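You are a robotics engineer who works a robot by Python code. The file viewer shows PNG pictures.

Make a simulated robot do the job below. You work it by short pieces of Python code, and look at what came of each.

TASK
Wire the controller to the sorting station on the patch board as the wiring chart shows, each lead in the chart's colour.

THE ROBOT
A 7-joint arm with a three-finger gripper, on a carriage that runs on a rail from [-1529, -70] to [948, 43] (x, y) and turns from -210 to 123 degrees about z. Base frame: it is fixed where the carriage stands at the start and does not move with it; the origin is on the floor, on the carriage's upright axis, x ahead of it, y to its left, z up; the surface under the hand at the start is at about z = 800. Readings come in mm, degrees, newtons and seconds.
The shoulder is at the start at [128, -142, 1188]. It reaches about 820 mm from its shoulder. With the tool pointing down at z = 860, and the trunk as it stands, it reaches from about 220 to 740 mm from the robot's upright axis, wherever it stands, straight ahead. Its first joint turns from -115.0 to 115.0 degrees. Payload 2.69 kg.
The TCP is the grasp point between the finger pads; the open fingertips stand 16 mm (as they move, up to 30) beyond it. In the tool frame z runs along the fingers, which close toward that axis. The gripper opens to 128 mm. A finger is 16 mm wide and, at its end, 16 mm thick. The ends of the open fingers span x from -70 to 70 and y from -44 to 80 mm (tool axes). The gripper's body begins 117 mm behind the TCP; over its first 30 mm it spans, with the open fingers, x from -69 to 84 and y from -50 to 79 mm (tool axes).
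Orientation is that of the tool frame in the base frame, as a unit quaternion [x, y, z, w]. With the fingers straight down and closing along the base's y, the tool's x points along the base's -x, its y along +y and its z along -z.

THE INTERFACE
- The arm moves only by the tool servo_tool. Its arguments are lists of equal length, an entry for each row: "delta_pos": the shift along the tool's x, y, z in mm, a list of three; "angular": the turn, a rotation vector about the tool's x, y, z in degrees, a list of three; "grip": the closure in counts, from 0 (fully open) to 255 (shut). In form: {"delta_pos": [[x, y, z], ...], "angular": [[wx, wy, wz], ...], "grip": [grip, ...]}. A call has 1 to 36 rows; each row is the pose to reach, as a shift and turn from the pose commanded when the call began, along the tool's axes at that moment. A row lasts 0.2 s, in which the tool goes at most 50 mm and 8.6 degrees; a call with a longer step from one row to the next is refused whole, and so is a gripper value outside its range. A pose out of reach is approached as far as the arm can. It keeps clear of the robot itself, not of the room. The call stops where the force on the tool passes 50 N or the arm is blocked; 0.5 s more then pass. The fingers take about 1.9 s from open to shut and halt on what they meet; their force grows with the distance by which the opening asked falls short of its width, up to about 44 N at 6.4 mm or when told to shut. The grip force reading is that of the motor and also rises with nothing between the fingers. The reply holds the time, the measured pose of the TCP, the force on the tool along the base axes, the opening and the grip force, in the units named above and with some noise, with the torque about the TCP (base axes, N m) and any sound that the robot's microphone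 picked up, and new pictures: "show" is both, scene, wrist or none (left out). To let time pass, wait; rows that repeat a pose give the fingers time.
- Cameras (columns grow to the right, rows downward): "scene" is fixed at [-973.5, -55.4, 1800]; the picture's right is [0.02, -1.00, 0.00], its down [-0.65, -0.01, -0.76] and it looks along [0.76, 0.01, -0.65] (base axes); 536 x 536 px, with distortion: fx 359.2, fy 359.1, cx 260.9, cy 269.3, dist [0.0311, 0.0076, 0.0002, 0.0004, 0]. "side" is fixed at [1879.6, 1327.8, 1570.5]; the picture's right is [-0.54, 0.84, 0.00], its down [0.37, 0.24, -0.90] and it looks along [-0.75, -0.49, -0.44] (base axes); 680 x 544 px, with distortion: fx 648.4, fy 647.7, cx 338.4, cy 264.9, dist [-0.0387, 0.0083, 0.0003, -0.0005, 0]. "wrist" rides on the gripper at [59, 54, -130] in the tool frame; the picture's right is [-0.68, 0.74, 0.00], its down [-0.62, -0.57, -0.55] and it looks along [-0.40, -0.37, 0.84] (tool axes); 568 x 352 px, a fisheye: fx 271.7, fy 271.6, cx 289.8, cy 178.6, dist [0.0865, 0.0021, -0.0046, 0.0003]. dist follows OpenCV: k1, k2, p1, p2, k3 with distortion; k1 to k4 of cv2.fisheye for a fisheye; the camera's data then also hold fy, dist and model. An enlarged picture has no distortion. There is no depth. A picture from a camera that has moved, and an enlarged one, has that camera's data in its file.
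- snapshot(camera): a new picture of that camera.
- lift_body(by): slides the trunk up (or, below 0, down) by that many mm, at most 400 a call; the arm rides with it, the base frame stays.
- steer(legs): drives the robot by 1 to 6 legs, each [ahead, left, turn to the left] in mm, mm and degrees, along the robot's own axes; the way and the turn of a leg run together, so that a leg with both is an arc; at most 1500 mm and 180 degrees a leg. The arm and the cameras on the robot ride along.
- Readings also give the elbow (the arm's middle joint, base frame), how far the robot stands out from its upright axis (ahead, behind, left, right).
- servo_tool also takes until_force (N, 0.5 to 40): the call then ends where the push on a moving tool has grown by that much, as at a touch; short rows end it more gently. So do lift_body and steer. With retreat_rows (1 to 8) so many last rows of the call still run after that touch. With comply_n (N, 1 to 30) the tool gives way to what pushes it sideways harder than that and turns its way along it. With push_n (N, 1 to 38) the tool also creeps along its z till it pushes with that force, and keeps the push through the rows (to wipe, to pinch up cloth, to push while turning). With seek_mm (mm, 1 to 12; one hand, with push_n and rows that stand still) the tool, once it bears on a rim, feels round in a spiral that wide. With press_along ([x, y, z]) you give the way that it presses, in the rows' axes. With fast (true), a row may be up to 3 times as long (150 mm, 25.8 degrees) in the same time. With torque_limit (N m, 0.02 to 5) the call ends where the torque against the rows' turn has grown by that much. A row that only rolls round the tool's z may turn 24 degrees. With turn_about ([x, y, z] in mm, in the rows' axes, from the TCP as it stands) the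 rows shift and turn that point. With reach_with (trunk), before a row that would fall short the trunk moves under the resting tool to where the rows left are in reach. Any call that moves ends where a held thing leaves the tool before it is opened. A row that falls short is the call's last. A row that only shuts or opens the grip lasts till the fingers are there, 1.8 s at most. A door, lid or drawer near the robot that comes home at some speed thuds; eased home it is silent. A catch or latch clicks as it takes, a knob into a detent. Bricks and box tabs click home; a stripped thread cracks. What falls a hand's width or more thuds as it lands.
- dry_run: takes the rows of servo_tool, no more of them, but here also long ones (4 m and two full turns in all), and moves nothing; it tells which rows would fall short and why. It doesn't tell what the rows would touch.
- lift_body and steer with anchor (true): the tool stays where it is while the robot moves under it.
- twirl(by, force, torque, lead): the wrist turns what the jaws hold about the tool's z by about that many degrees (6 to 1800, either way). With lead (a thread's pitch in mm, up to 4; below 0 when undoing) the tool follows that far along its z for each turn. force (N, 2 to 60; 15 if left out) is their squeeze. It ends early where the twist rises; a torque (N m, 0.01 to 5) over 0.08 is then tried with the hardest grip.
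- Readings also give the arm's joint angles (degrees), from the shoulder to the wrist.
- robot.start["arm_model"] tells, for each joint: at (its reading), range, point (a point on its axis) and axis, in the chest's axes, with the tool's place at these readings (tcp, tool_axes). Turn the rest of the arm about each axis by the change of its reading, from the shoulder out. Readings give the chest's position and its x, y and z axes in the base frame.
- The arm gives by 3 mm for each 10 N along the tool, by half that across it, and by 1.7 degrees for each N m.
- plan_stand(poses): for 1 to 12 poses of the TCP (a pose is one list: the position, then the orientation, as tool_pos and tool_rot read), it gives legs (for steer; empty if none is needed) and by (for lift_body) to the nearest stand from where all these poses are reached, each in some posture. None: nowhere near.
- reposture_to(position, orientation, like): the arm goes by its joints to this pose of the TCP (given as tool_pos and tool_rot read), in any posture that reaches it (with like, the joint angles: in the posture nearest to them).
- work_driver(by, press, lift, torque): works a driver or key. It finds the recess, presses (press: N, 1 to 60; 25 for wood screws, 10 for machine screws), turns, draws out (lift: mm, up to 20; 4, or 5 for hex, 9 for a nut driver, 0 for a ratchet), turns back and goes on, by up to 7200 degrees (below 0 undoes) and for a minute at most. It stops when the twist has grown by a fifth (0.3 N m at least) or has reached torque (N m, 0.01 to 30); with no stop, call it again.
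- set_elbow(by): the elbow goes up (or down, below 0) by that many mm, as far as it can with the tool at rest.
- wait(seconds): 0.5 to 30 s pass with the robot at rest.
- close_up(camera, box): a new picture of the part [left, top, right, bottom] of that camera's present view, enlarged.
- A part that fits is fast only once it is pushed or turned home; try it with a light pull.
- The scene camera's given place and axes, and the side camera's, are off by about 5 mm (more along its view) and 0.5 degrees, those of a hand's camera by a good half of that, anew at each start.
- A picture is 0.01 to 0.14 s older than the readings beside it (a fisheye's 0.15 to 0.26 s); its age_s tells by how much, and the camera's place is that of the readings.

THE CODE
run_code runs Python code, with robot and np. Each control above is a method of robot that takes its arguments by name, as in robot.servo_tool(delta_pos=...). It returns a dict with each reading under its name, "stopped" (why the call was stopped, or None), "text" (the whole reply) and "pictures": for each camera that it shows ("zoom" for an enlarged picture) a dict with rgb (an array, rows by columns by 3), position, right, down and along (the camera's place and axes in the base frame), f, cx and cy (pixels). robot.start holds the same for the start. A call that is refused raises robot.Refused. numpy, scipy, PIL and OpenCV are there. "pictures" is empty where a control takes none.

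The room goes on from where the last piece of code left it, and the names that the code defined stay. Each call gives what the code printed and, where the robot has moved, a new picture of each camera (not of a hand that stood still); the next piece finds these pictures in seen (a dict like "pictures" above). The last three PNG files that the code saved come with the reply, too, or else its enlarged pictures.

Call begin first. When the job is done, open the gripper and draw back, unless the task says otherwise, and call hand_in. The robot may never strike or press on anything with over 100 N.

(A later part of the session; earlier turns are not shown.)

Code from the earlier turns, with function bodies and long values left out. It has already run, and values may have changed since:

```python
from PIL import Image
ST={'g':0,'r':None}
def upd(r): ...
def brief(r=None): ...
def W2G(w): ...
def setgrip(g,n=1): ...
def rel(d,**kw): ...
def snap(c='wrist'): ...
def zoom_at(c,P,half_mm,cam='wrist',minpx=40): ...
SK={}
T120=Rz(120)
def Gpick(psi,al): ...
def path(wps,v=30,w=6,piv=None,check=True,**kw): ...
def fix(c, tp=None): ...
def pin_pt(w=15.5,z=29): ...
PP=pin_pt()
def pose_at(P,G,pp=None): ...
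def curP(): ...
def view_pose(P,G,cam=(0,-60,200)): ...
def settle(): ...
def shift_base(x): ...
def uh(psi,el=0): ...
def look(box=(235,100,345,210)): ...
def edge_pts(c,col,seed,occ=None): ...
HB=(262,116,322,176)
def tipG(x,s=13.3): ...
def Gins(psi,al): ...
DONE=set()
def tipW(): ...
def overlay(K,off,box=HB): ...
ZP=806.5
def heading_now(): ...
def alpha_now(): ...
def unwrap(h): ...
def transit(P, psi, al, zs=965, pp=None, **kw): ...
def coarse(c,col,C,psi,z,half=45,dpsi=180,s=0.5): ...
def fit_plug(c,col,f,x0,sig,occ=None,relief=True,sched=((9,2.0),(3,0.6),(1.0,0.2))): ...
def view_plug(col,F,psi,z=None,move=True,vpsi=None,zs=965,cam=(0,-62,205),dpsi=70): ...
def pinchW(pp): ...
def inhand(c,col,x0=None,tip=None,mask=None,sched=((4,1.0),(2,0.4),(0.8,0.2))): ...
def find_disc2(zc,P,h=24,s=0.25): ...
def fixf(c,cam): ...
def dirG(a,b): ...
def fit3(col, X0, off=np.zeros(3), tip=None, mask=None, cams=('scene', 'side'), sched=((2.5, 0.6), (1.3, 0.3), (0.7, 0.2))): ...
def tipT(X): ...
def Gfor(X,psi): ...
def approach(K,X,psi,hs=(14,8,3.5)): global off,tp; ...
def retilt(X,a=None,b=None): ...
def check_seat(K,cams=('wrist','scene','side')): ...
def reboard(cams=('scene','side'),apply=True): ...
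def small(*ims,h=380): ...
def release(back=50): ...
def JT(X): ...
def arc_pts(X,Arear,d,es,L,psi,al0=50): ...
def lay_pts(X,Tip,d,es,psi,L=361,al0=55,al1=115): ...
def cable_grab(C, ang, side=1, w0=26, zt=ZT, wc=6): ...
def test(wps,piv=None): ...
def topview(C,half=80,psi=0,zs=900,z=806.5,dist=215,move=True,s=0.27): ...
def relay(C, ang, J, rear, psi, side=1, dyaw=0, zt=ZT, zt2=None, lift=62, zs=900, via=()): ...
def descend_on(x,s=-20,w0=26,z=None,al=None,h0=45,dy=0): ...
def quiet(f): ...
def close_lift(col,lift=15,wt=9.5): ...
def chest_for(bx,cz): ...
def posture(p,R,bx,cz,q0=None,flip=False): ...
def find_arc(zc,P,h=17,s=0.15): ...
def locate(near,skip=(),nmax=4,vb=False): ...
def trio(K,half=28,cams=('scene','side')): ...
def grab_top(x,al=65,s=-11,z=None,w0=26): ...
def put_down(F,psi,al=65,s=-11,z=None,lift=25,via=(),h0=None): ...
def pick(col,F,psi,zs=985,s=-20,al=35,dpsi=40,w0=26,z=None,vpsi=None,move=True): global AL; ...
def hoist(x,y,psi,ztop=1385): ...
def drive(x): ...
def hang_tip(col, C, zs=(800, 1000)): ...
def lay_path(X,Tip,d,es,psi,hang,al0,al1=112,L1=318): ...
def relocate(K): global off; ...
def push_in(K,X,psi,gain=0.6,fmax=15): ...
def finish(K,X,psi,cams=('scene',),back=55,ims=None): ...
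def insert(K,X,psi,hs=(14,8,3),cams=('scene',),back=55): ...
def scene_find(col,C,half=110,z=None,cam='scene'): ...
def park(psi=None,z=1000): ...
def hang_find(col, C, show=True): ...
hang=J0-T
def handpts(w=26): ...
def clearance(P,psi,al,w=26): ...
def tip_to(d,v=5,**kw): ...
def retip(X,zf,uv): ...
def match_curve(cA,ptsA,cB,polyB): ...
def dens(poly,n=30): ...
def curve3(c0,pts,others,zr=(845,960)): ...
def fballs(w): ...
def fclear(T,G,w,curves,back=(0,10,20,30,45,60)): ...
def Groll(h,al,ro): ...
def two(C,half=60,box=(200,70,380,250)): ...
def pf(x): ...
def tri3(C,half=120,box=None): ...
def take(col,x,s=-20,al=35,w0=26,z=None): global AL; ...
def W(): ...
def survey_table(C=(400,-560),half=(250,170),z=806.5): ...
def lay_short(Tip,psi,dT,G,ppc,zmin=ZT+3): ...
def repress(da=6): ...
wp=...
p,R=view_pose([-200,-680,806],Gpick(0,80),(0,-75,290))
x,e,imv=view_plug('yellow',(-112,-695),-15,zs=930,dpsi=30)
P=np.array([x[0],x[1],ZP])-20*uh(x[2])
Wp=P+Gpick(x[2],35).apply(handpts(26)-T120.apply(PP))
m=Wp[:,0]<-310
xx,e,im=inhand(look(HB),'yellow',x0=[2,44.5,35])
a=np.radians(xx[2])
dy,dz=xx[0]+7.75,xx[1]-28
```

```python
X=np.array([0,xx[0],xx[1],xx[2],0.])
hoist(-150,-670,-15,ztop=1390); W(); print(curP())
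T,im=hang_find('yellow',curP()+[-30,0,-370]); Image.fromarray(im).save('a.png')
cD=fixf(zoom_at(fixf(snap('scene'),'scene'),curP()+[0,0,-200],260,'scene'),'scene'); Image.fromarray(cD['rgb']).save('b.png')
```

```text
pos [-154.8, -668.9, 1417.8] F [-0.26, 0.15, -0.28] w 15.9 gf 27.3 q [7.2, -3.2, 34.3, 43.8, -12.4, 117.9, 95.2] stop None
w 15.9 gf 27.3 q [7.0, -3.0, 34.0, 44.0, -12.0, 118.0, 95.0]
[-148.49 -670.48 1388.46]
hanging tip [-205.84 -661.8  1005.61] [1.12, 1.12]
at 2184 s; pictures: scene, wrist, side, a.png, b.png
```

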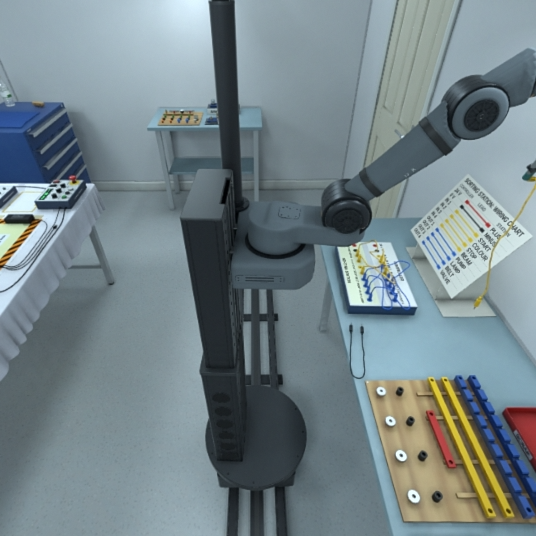

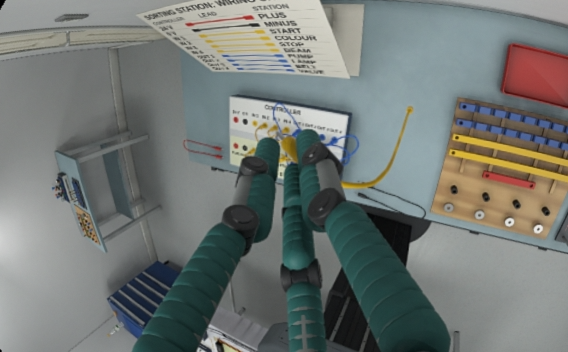

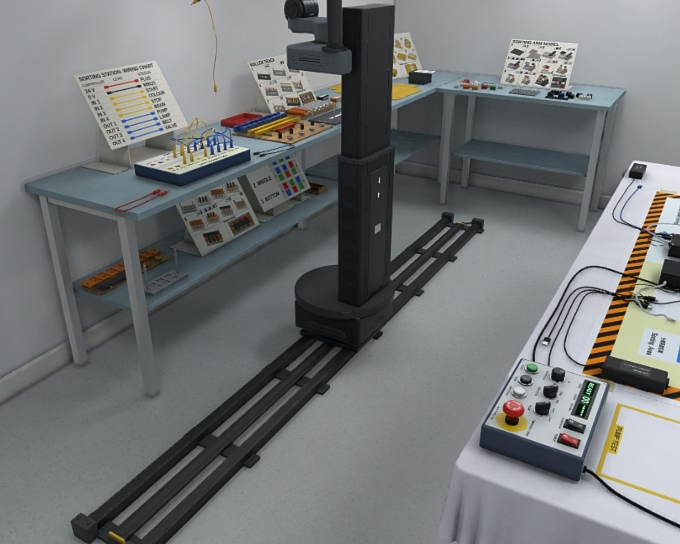

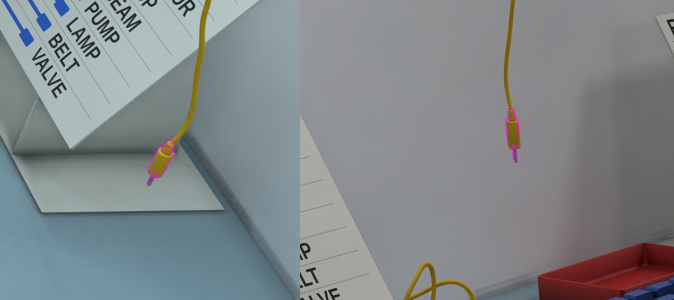

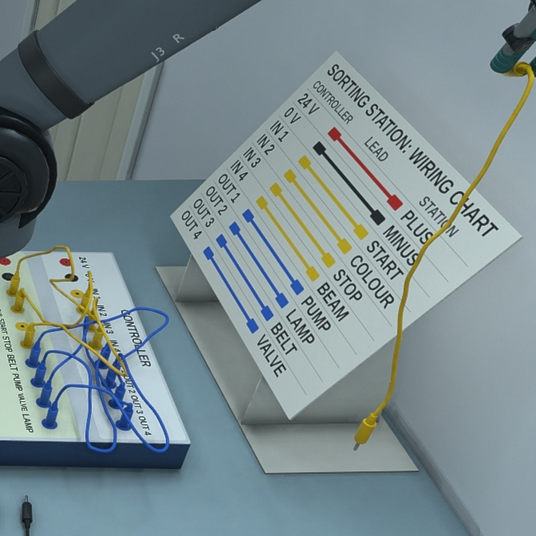

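```python
wp=[pose_at([-160,-560,1392],Gpick(10,68)),pose_at([-170,-500,1392],Gpick(50,72)),pose_at([-180,-490,1392],Gpick(95,72)),pose_at([-190,-520,1392],Gpick(140,70)),pose_at([-200,-590,1395],Gpick(180,66)),pose_at([-200,-605,1398],Gpick(195,66))]
print(test(wp,PP)); path(wp,v=10,w=3.5,piv=PP); upd(robot.wait(seconds=2)); W()
T,im=hang_find('yellow',curP()+[50,10,-360]); print(curP(),ST['r']['robot x, y, heading'])
Image.fromarray(im).save('a.png')
```

```text
('would fall short: row 26 (row 26: joint 6 at its end (1 is at the shoulder); short by 12.0 mm and 342.0 degrees; another posture of the arm reaches the last pose; with reach_with the robot looks for a', [5.0, -29.0, 26.0, 54.0, -71.0, 129.0, -102.0])
Traceback (most recent call last):
  File "code195", line 2, in <module>
    print(test(wp,PP)); path(wp,v=10,w=3.5,piv=PP); upd(robot.wait(seconds=2)); W()
                        ~~~~^^^^^^^^^^^^^^^^^^^^^^
  File "code11", line 27, in path
    if 'short by' in t or 'out of reach' in t: raise Short(t)
                                               ^^^^^^^^^^^^^^
Short: would fall short: row 30 (row 30: joint 6 at its end (1 is at the shoulder); short by 11.0 mm and 342.0 degrees; another posture of the arm reaches the last pose; with reach_with the robot looks for a place from which the rows are in reach)
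at 2184 s; pictures: scene, wrist, side
```

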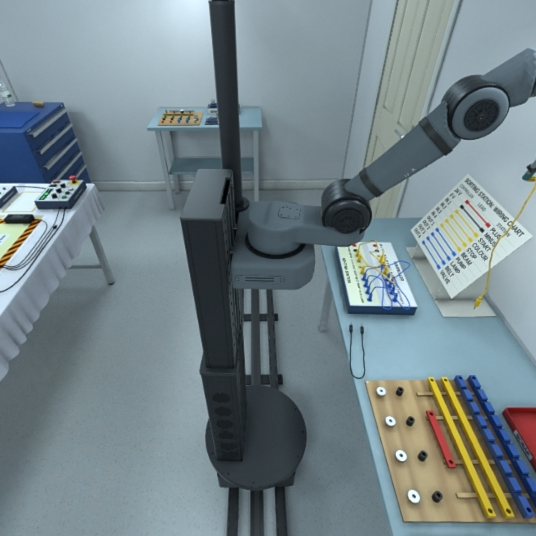

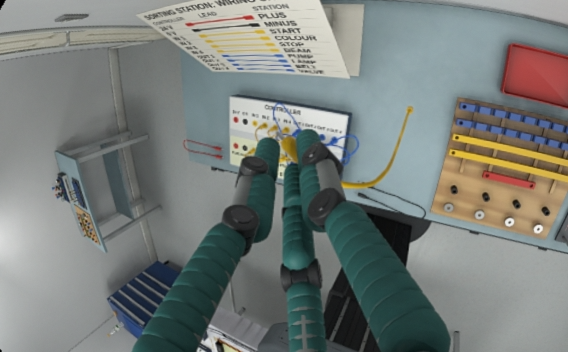

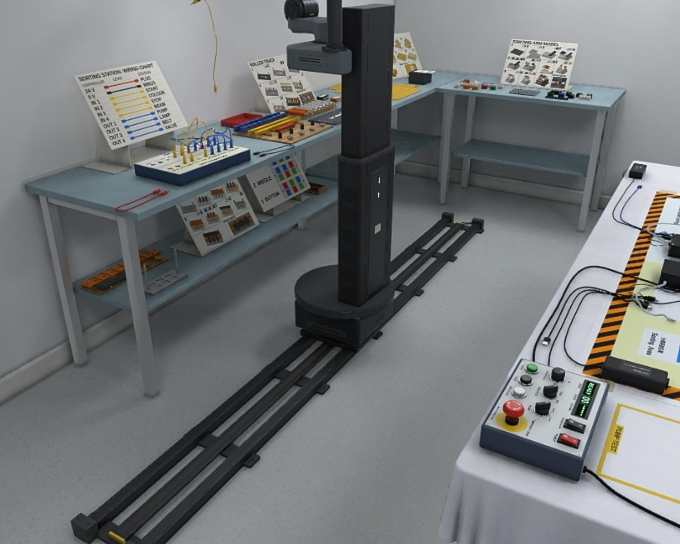

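```python
path([pose_at([-150,-612,1400],Gpick(-10,62))],v=10,piv=PP); upd(robot.wait(seconds=1.5)); W()
bx=ST['r']['robot x, y, heading'][0]; r=upd(robot.steer(legs=[[-0.0456*640,640,0]],until_force=5)); print(r['robot x, y, heading'],r['stopped']); upd(robot.wait(seconds=2)); W(); print(curP())
T,im=hang_find('yellow',curP()+[-55,10,-360])
Image.fromarray(im).save('a.png')
```

```text
w 15.9 gf 26.9 q [9.0, -4.0, 21.0, 64.0, -9.0, 113.0, 90.0]
[403.2, 18.7, -89.2] None
w 15.9 gf 27.2 q [9.0, -4.0, 21.0, 64.0, -9.0, 113.0, 90.0]
[ 493.51 -582.1  1399.9 ]
hanging tip [ 434.15 -577.93 1018.04] [0.14, 0.14]
at 2204 s; pictures: scene, wrist, side, a.png
```

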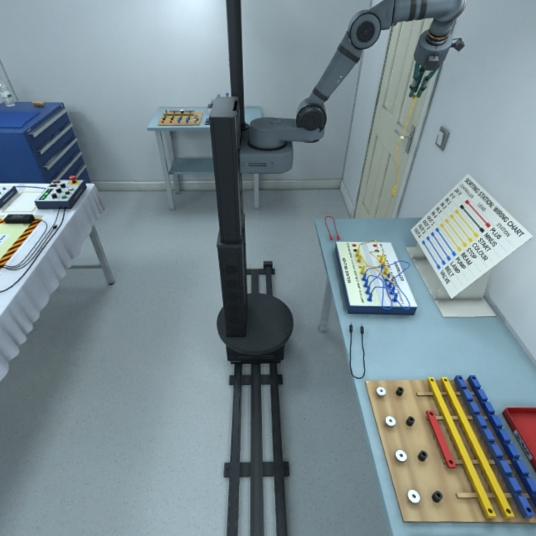

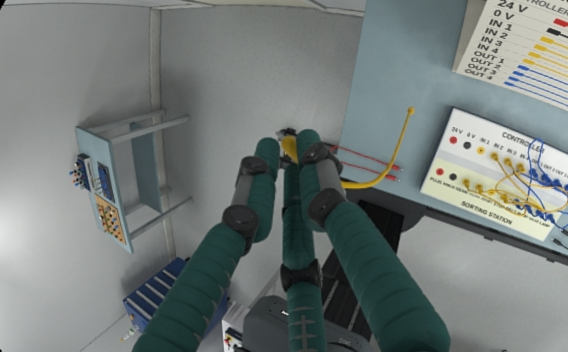

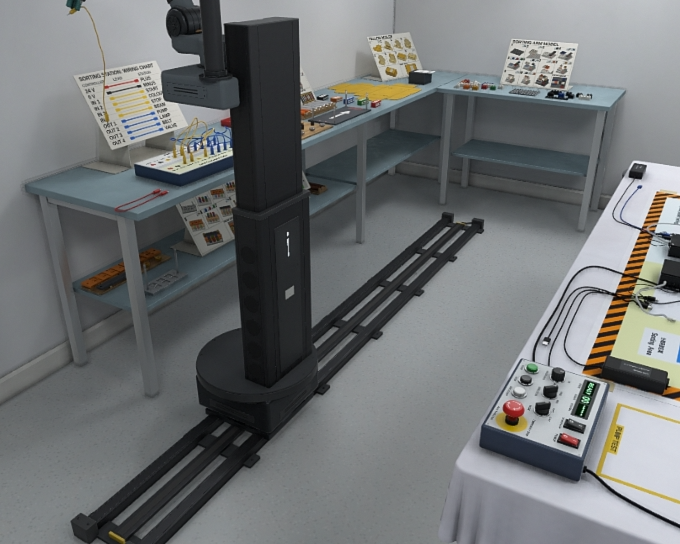

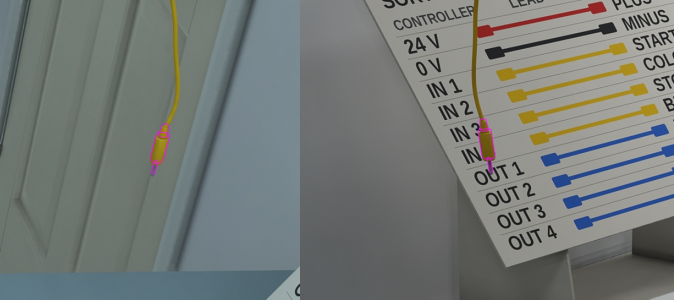

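```python
wp=[pose_at([480,-520,1270],Gpick(5,66)),pose_at([470,-480,1255],Gpick(50,72)),pose_at([465,-470,1250],Gpick(95,72)),pose_at([455,-480,1250],Gpick(140,72)),pose_at([440,-490,1250],Gpick(185,70))]
print(test(wp,PP)); path(wp,v=10,w=3.5,piv=PP); W(); shift_base(230); W()
wp=[pose_at([420,-495,1240],Gpick(215,68)),pose_at([420,-490,1230],Gpick(235,66))]
print(test(wp,PP)); path(wp,v=10,w=3.5,piv=PP); upd(robot.wait(seconds=3)); W()
T,im=hang_find('yellow',curP()+[35,45,-360]); hang=pinchW(JT(X))-T; print(curP(),hang)
Image.fromarray(im).save('a.png')
```

```text
('would fall short: row 27, 28 (row 27: joint 7 at its end (1 is at the shoulder); short by 1.0 mm and 86.0 degrees; another posture of the arm reaches the last pose; with reach_with the robot looks for', [12.0, -42.0, 16.0, 105.0, -43.0, 82.0, -50.0])
Traceback (most recent call last):
  File "code197", line 2, in <module>
    print(test(wp,PP)); path(wp,v=10,w=3.5,piv=PP); W(); shift_base(230); W()
                        ~~~~^^^^^^^^^^^^^^^^^^^^^^
  File "code11", line 27, in path
    if 'short by' in t or 'out of reach' in t: raise Short(t)
                                               ^^^^^^^^^^^^^^
Short: would fall short: row 33, 34 (row 33: joint 7 at its end (1 is at the shoulder); short by 2.0 mm and 85.0 degrees; another posture of the arm reaches the last pose; with reach_with the robot looks for a place from which the rows are in reach)
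at 2204 s; pictures: scene, wrist, side
```

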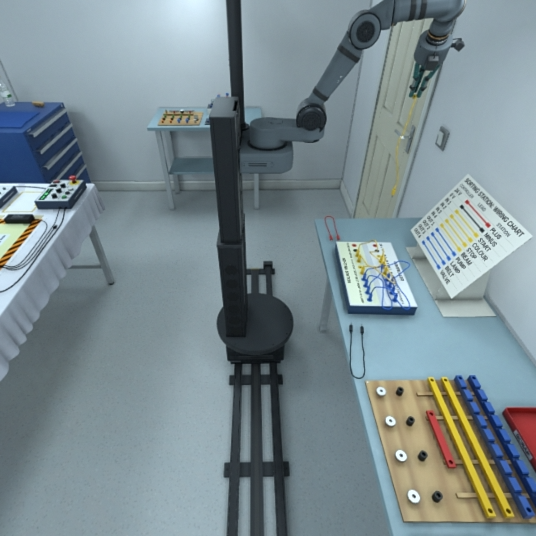

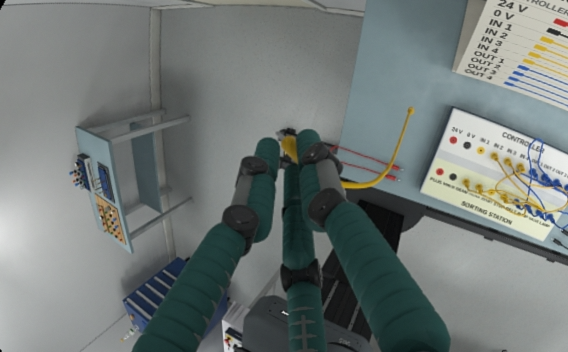

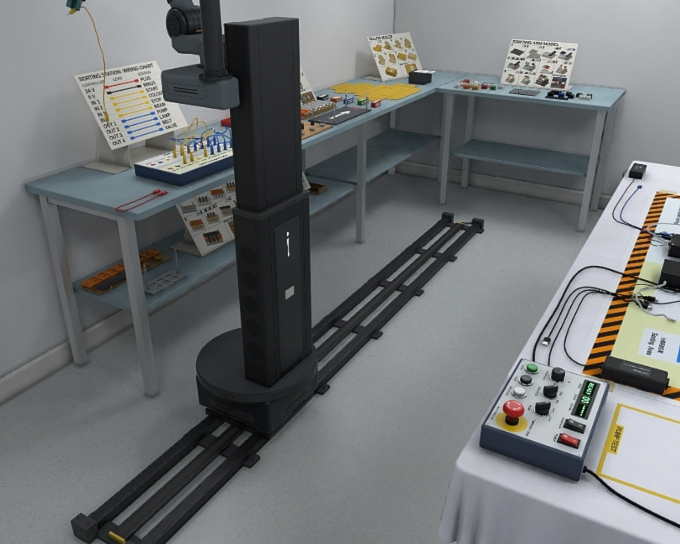

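```python
path(wp[:3],v=10,w=3.5,piv=PP); W(); path(wp[3:],v=10,w=3.5,piv=PP); W(); shift_base(230); W()
wp=[pose_at([420,-495,1240],Gpick(215,68)),pose_at([420,-490,1230],Gpick(235,66))]
print(test(wp,PP)); path(wp,v=10,w=3.5,piv=PP); upd(robot.wait(seconds=3)); W()
T,im=hang_find('yellow',curP()+[35,45,-360]); hang=pinchW(JT(X))-T; print(curP(),hang)
Image.fromarray(im).save('a.png')
```

```text
w 15.9 gf 27.6 q [9.0, -22.0, 23.0, 92.0, -28.0, 99.0, 8.0]
w 15.9 gf 27.2 q [10.0, -38.0, 16.0, 106.0, -43.0, 81.0, -51.0]
base [230.6, 12.6, -89.0] None
w 15.9 gf 27.2 q [-9.0, -35.0, 28.0, 85.0, -45.0, 96.0, -45.0]
('every row is in reach', [1.0, -54.0, 15.0, 113.0, -47.0, 64.0, -61.0])
w 15.9 gf 27.3 q [0.0, -53.0, 15.0, 113.0, -47.0, 64.0, -61.0]
hanging tip [ 447.94 -438.68  848.9 ] [0.4, 0.4]
[ 420.07 -488.68 1230.49] [-19.66 -38.38 389.52]
at 2231 s; pictures: scene, wrist, side, a.png
```

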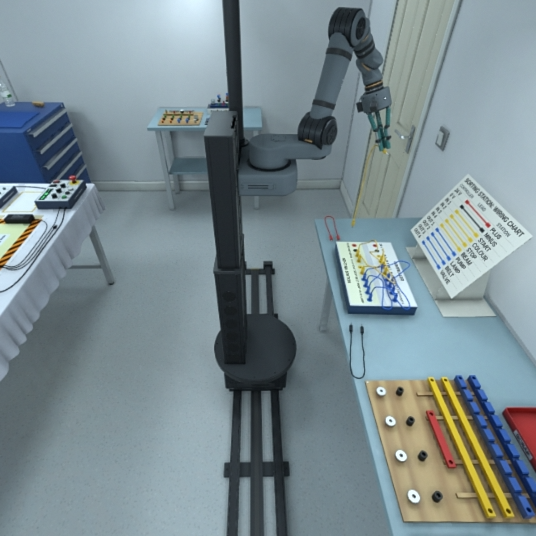

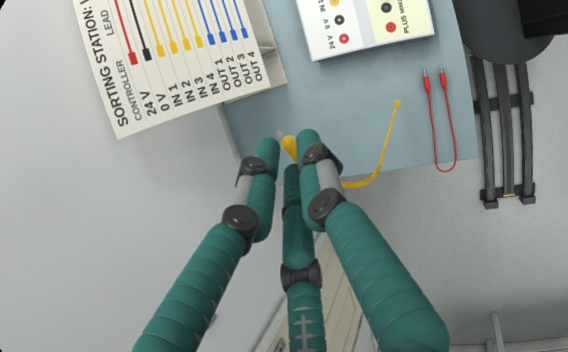

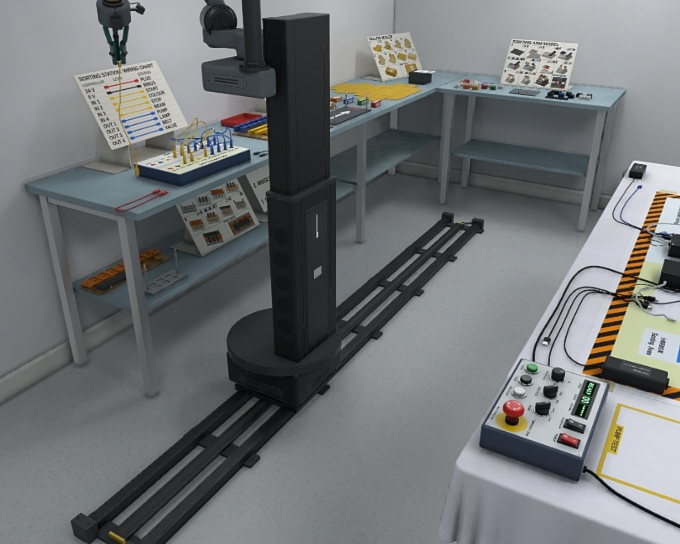

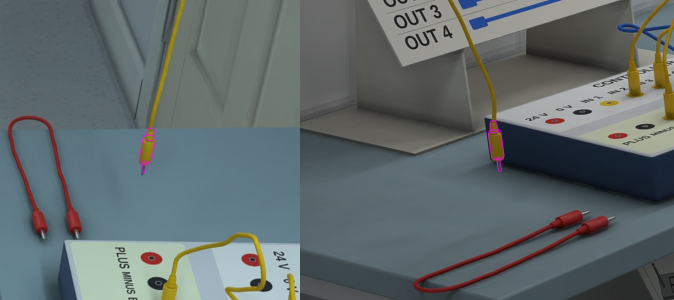

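```python
wp=lay_path(X,(435,-440),292,[90,87,84,81,78,74,70,66,60,54],235,hang,66)
path([(wp[0][0]+[0,0,10],wp[0][1])],v=6,piv=PP); upd(robot.wait(seconds=2))
print(test(wp,PP)); path(wp,v=5,w=3,piv=PP); settle(); W(); print(curP())
Image.fromarray(tri3([450,-540,900],200)).save('a.png')
```

```text
('every row is in reach', [-20.0, -6.0, 78.0, 28.0, -29.0, 85.0, -112.0])
w 15.9 gf 27.1 q [-21.0, -4.0, 80.0, 24.0, -30.0, 88.0, -113.0]
[ 510.76 -679.28 1049.86]
at 2250 s; pictures: scene, wrist, side, a.png
```

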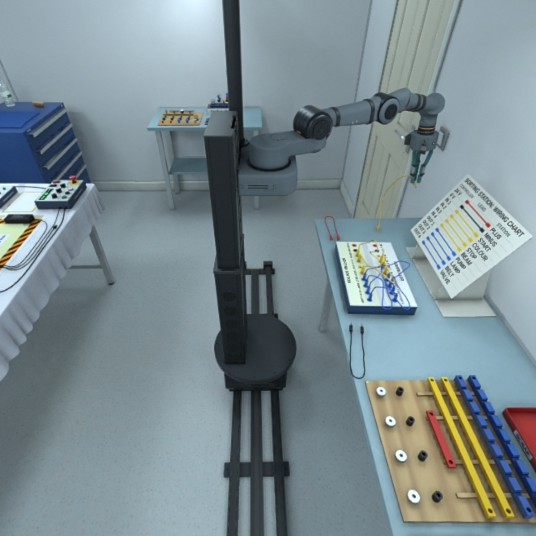

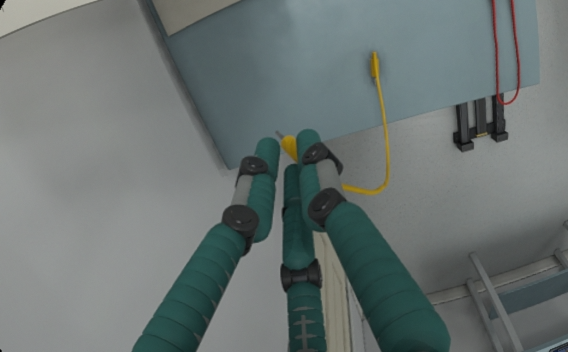

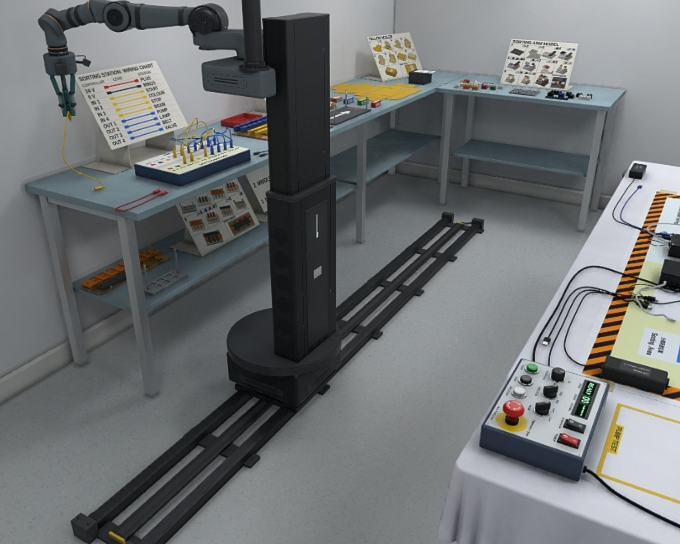

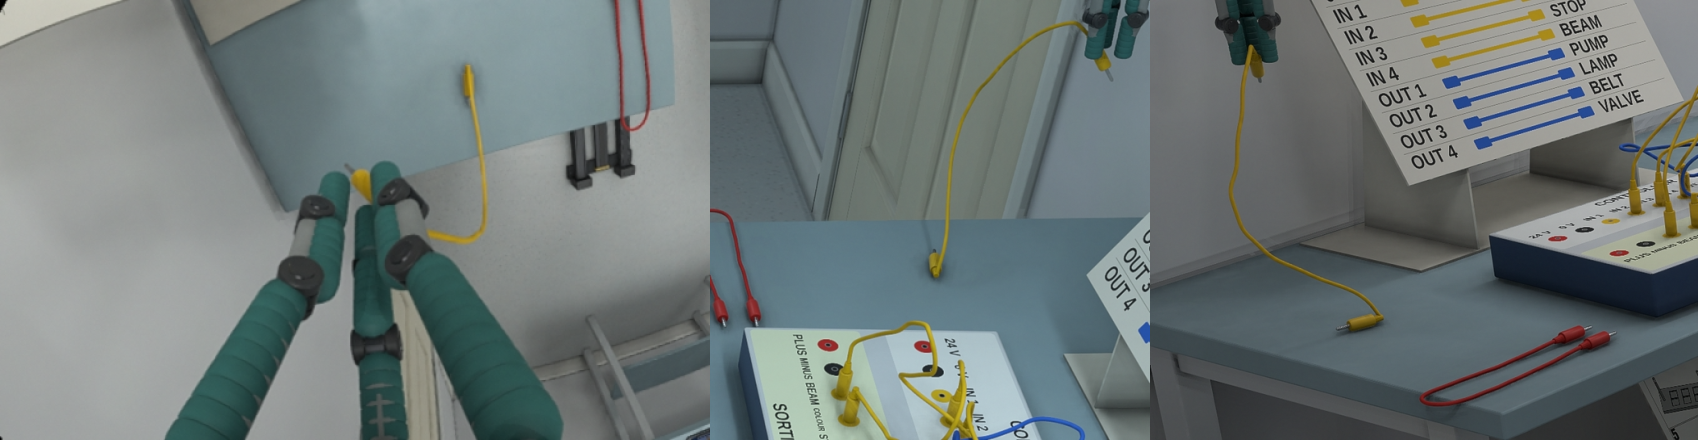

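```python
path([pose_at([440,-610,1020],Gpick(232,88))],v=8,piv=PP); upd(robot.lift_body(by=1126-ST['r']['chest position'][2],anchor=True)); W(); print(curP())
path([pose_at([370,-565,965],Gpick(230,98)),pose_at([320,-535,935],Gpick(232,112))],v=8,w=4,piv=PP); W()
shift_base(20); W()
K='IN1'; PSI=248; tp=tipT(X); G=Gfor(X,PSI); off=np.zeros(3)
path([pose_at(SK[K]+[25,0,24],G,tp)],piv=PP,v=8,w=4,until_force=3); settle(); W()
off,n=locate(K,vb=True); X1,im=fit3('yellow',X,off,cams=('scene','side')); print(X)
Image.fromarray(im).save('a.png'); Image.fromarray(tri3([380,-520,850],190)).save('b.png')
```

```text
w 15.9 gf 27.6 q [-6.0, -19.0, 39.0, 59.0, -32.0, 98.0, -116.0]
[ 440.26 -606.36 1020.45]
w 15.9 gf 27.5 q [14.0, -19.0, 42.0, 81.0, -10.0, 88.0, -138.0]
base [26.9, 3.4, -88.8] None
w 15.9 gf 27.2 q [-4.0, -22.0, 50.0, 66.0, -6.0, 89.0, -119.0]
w 15.9 gf 27.3 q [-2.0, -16.0, 63.0, 53.0, -15.0, 112.0, -151.0]
loc [('IN1', 1, np.float64(9.6)), ('0V', 1, np.float64(9.55)), ('IN2', 0.9, np.float64(9.54)), ('MINUS', 1, np.float64(9.56))] [ 0.49 -0.43 -0.12] res 0.2
fit3 [-1.02  4.24 43.22 41.25 -2.77] [158, 34, 82] [0.18, 0.12, 0.28]
[ 0.    3.07 45.41 35.22  0.  ]
at 2272 s; pictures: scene, wrist, side, a.png, b.png
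```

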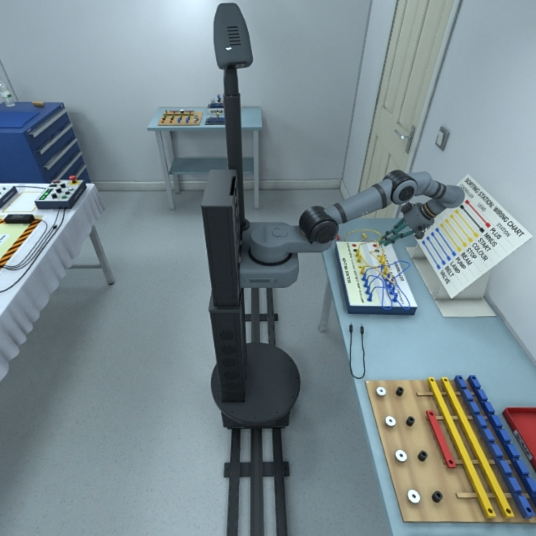

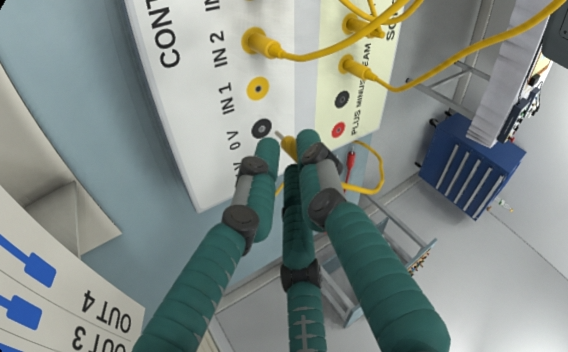

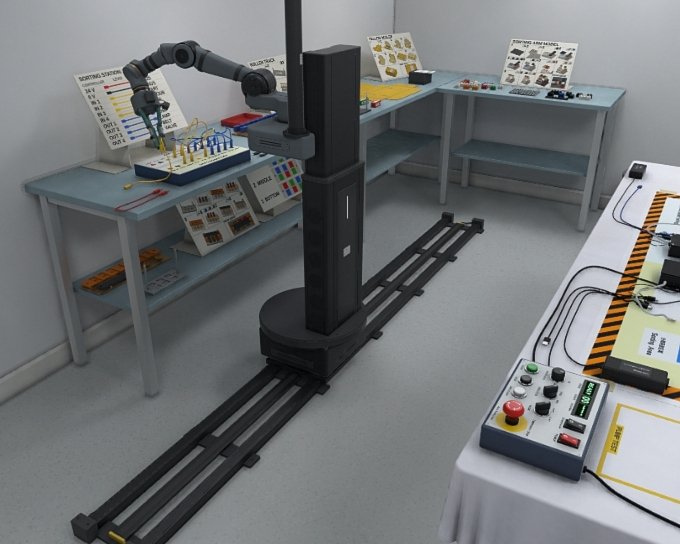

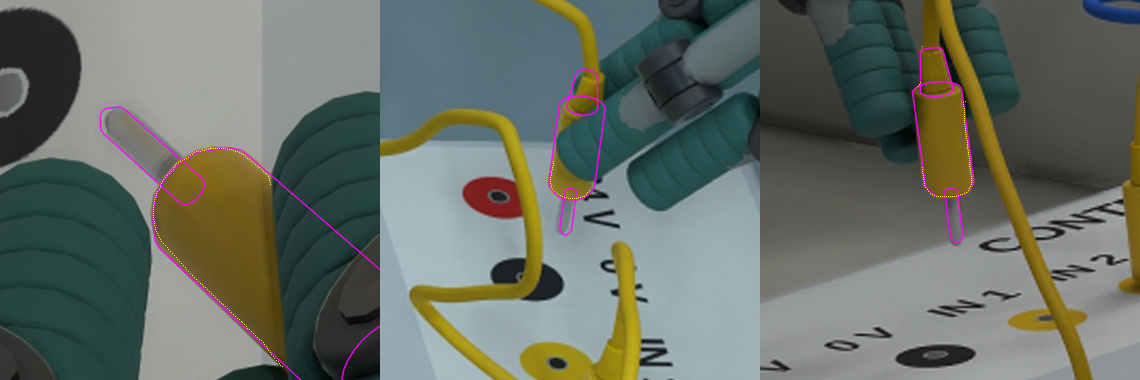

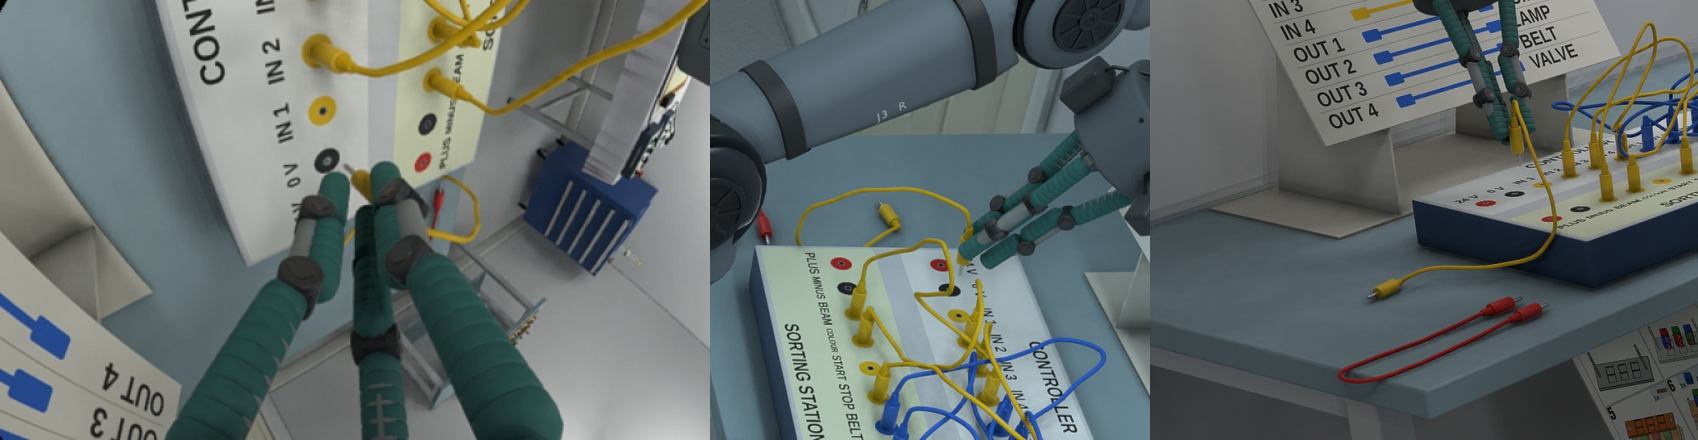

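```python
X=0.4*X+0.6*X1; tp=tipT(X); G=Gfor(X,PSI)
print(tip_to([0,0,18],v=4))
approach(K,X,PSI,hs=(12,7,2.5)); W()
X1,im=fit3('yellow',X,off,cams=('scene','side')); print(X)
Image.fromarray(np.vstack([im,trio(K)])).save('a.png')
```

```text
[-0.49 -0.97 17.7 ]
h 12 [ 0.16  0.97 12.36] 4 [-0.14, 0.22, -0.06]
h 7 [-0.08  0.05  7.88] 4 [0.37, 0.23, 0.1]
h 2.5 [-0.07 -0.61  0.37] 4 [-0.18, 0.25, -0.62]
w 15.9 gf 27.6 q [1.0, -14.0, 67.0, 54.0, -13.0, 111.0, -156.0]
fit3 [-1.09  4.17 43.3  38.   -1.36] [157, 28, 40] [0.18, 0.17, 0.2]
[-0.61  3.77 44.1  38.84 -1.66]
at 2278 s; pictures: scene, wrist, side, a.png
```

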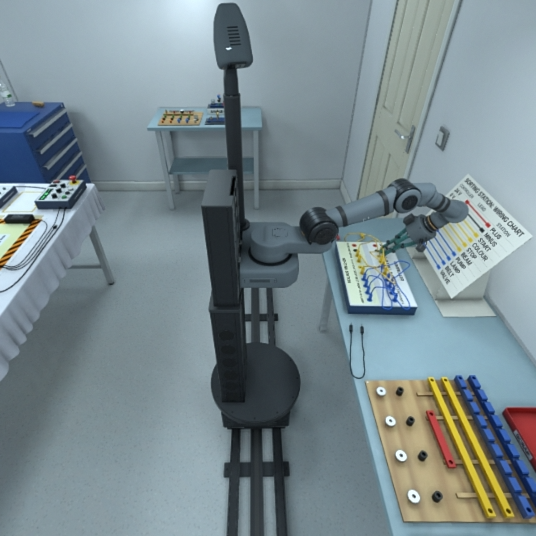

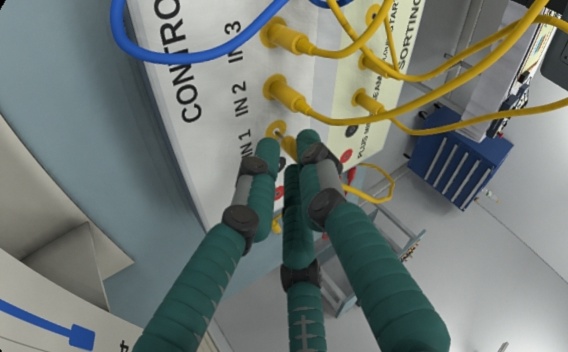

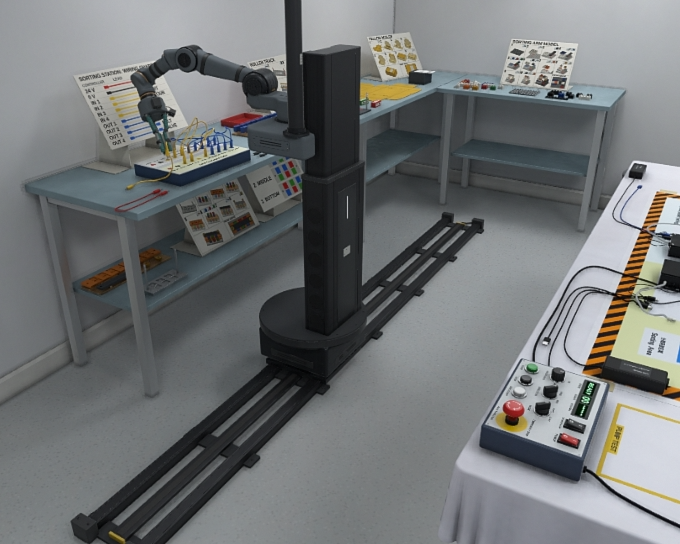

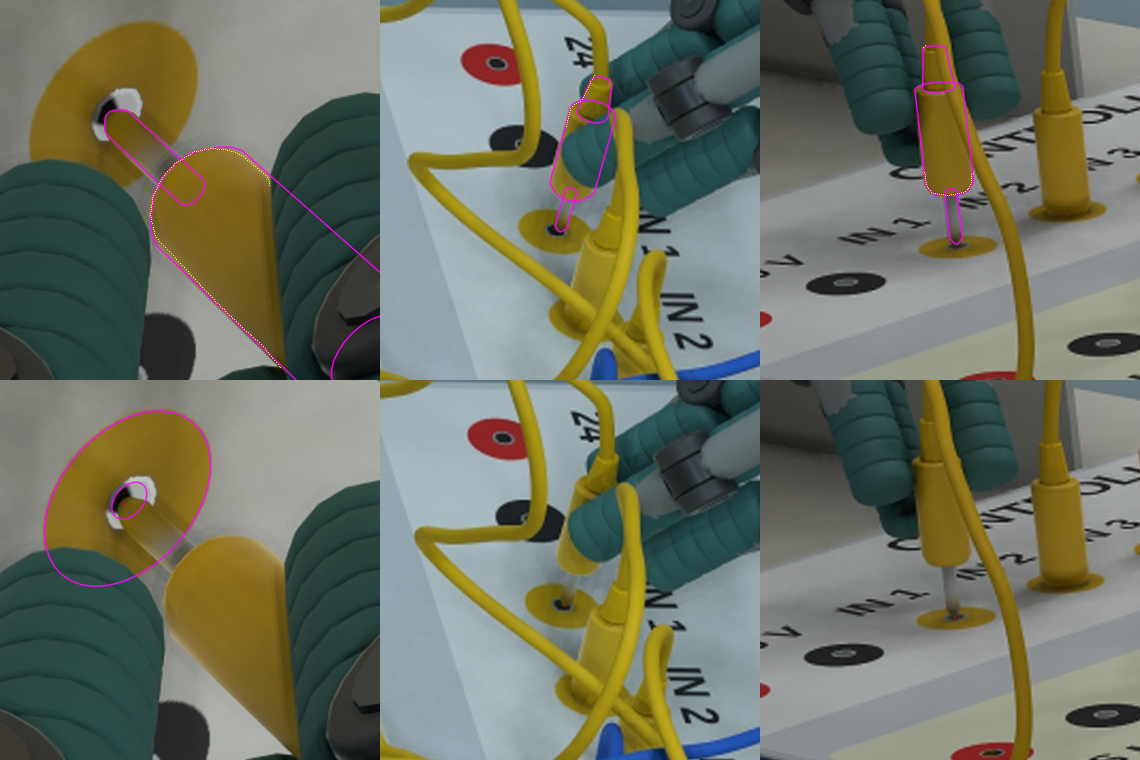

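```python
X=0.5*(X+X1); tp=tipT(X); print(tipW()-SK[K]-off)
ok=push_in(K,X,PSI); print(ok); i0=trio(K)
if ok:
    repress(5); release(40); DONE.add(K)
Image.fromarray(np.vstack([i0,check_seat(K)])).save('a.png')
```

```text
[-0.39 -0.81  0.55]
entry [-0.3   0.31 -3.59] [-0.34, -0.56, 2.82]
push [  0.09   0.9  -13.43] 4 stopped True [-0.41, 0.98, 2.8] 16.0
True
pos [227.4, -534.5, 889.8] F [0.39, 2.04, 0.83] w 16.0 gf 26.8 q [2.3, -17.5, 63.1, 62.5, -8.5, 98.6, -150.3] stop None
pinch before [ 0.11  0.09 19.56] after [-0.21 -0.66 19.79] True
pos [227.2, -534.7, 889.8] F [0.48, 2.1, 3.08] w 16.0 gf 27.2 q [2.3, -17.5, 63.1, 62.6, -8.4, 98.4, -150.1] stop None
at 2294 s; pictures: scene, wrist, side, a.png
```

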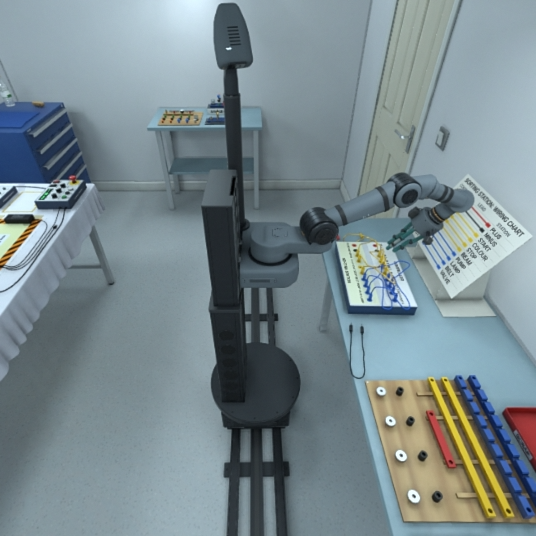

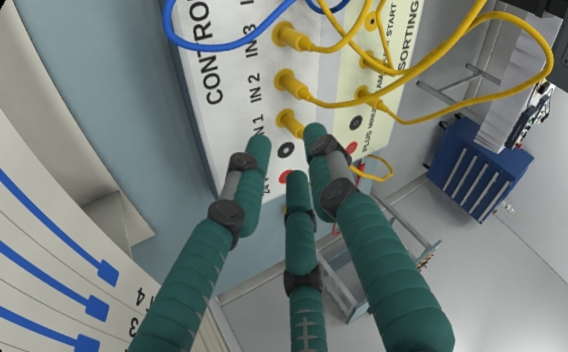

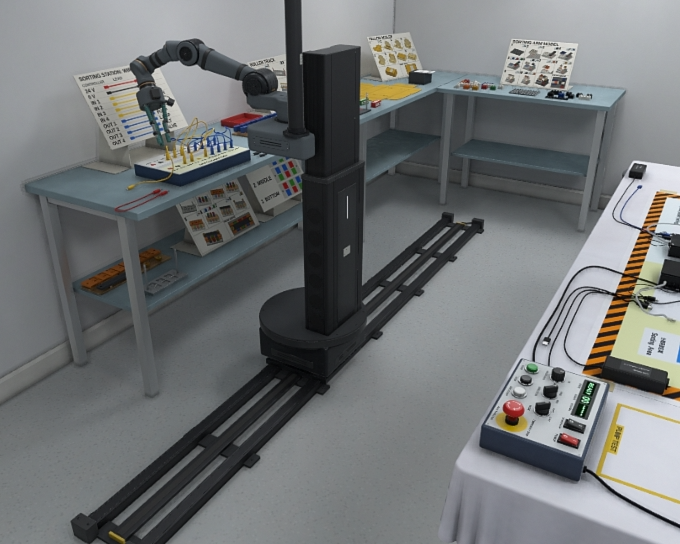

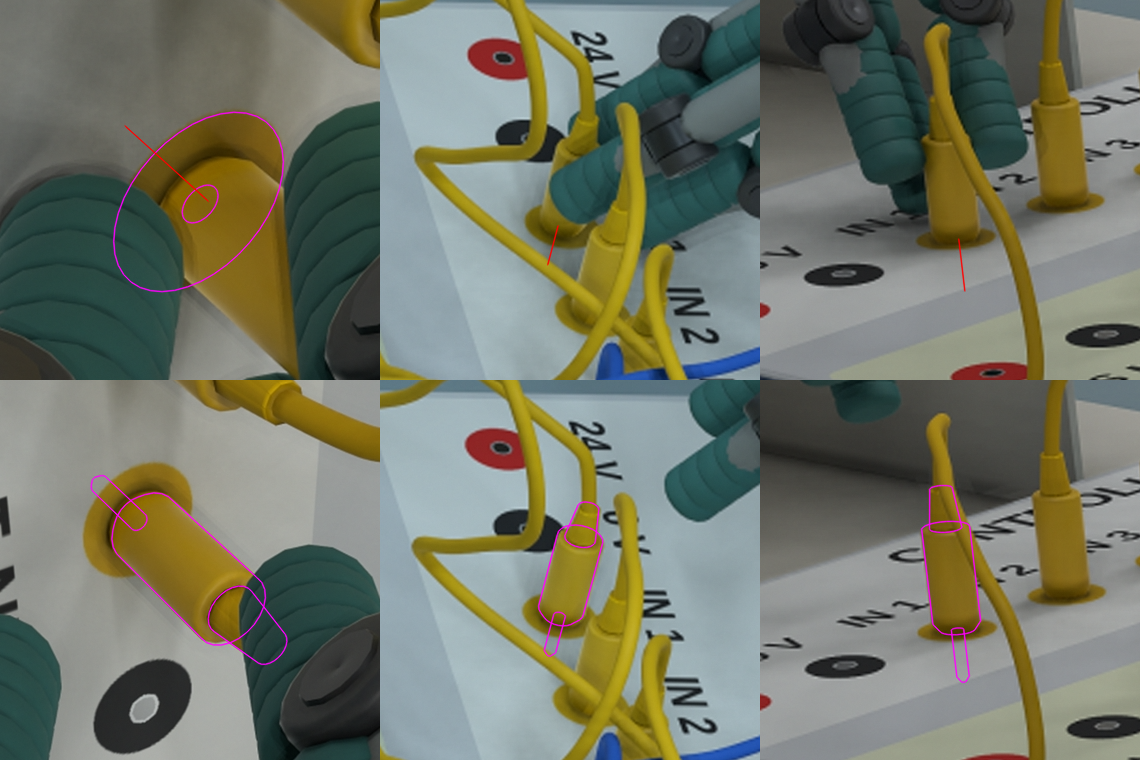

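```python
path([pose_at([245,-555,955],Gpick(236,110)),pose_at([285,-550,990],Gpick(215,96)),pose_at([340,-530,1000],Gpick(180,88))],piv=PP,v=12)
shift_base(280)
C=np.array([420,-470,815.])
p,R=view_pose(C,Gpick(150,82),(0,-80,280)); transit(p+R.apply(PP),150,82,zs=990); settle(); cA=fix(zoom_at(fix(snap()),C+[-20,0,10],140)); brief()
x,e,imv=view_plug('yellow',(470,-470),20,move=False,dpsi=90)
Image.fromarray(np.hstack([cA['rgb'],imv])).save('a.png'); Image.fromarray(survey_table((420,-470),(150,130))).save('b.png')
```

```text
base [273.8, 12.7, -88.4] None
pos [438.3, -480.3, 956.7] F [0.11, 0.07, -0.29] w 26.7 gf 0.0 q [-9.3, -17.9, 24.8, 110.0, -21.7, 61.3, -14.3] stop None
plug [ 458.5  -483.52   12.81] score 597 err 0.18 201
at 2307 s; pictures: scene, wrist, side, a.png, b.png
```

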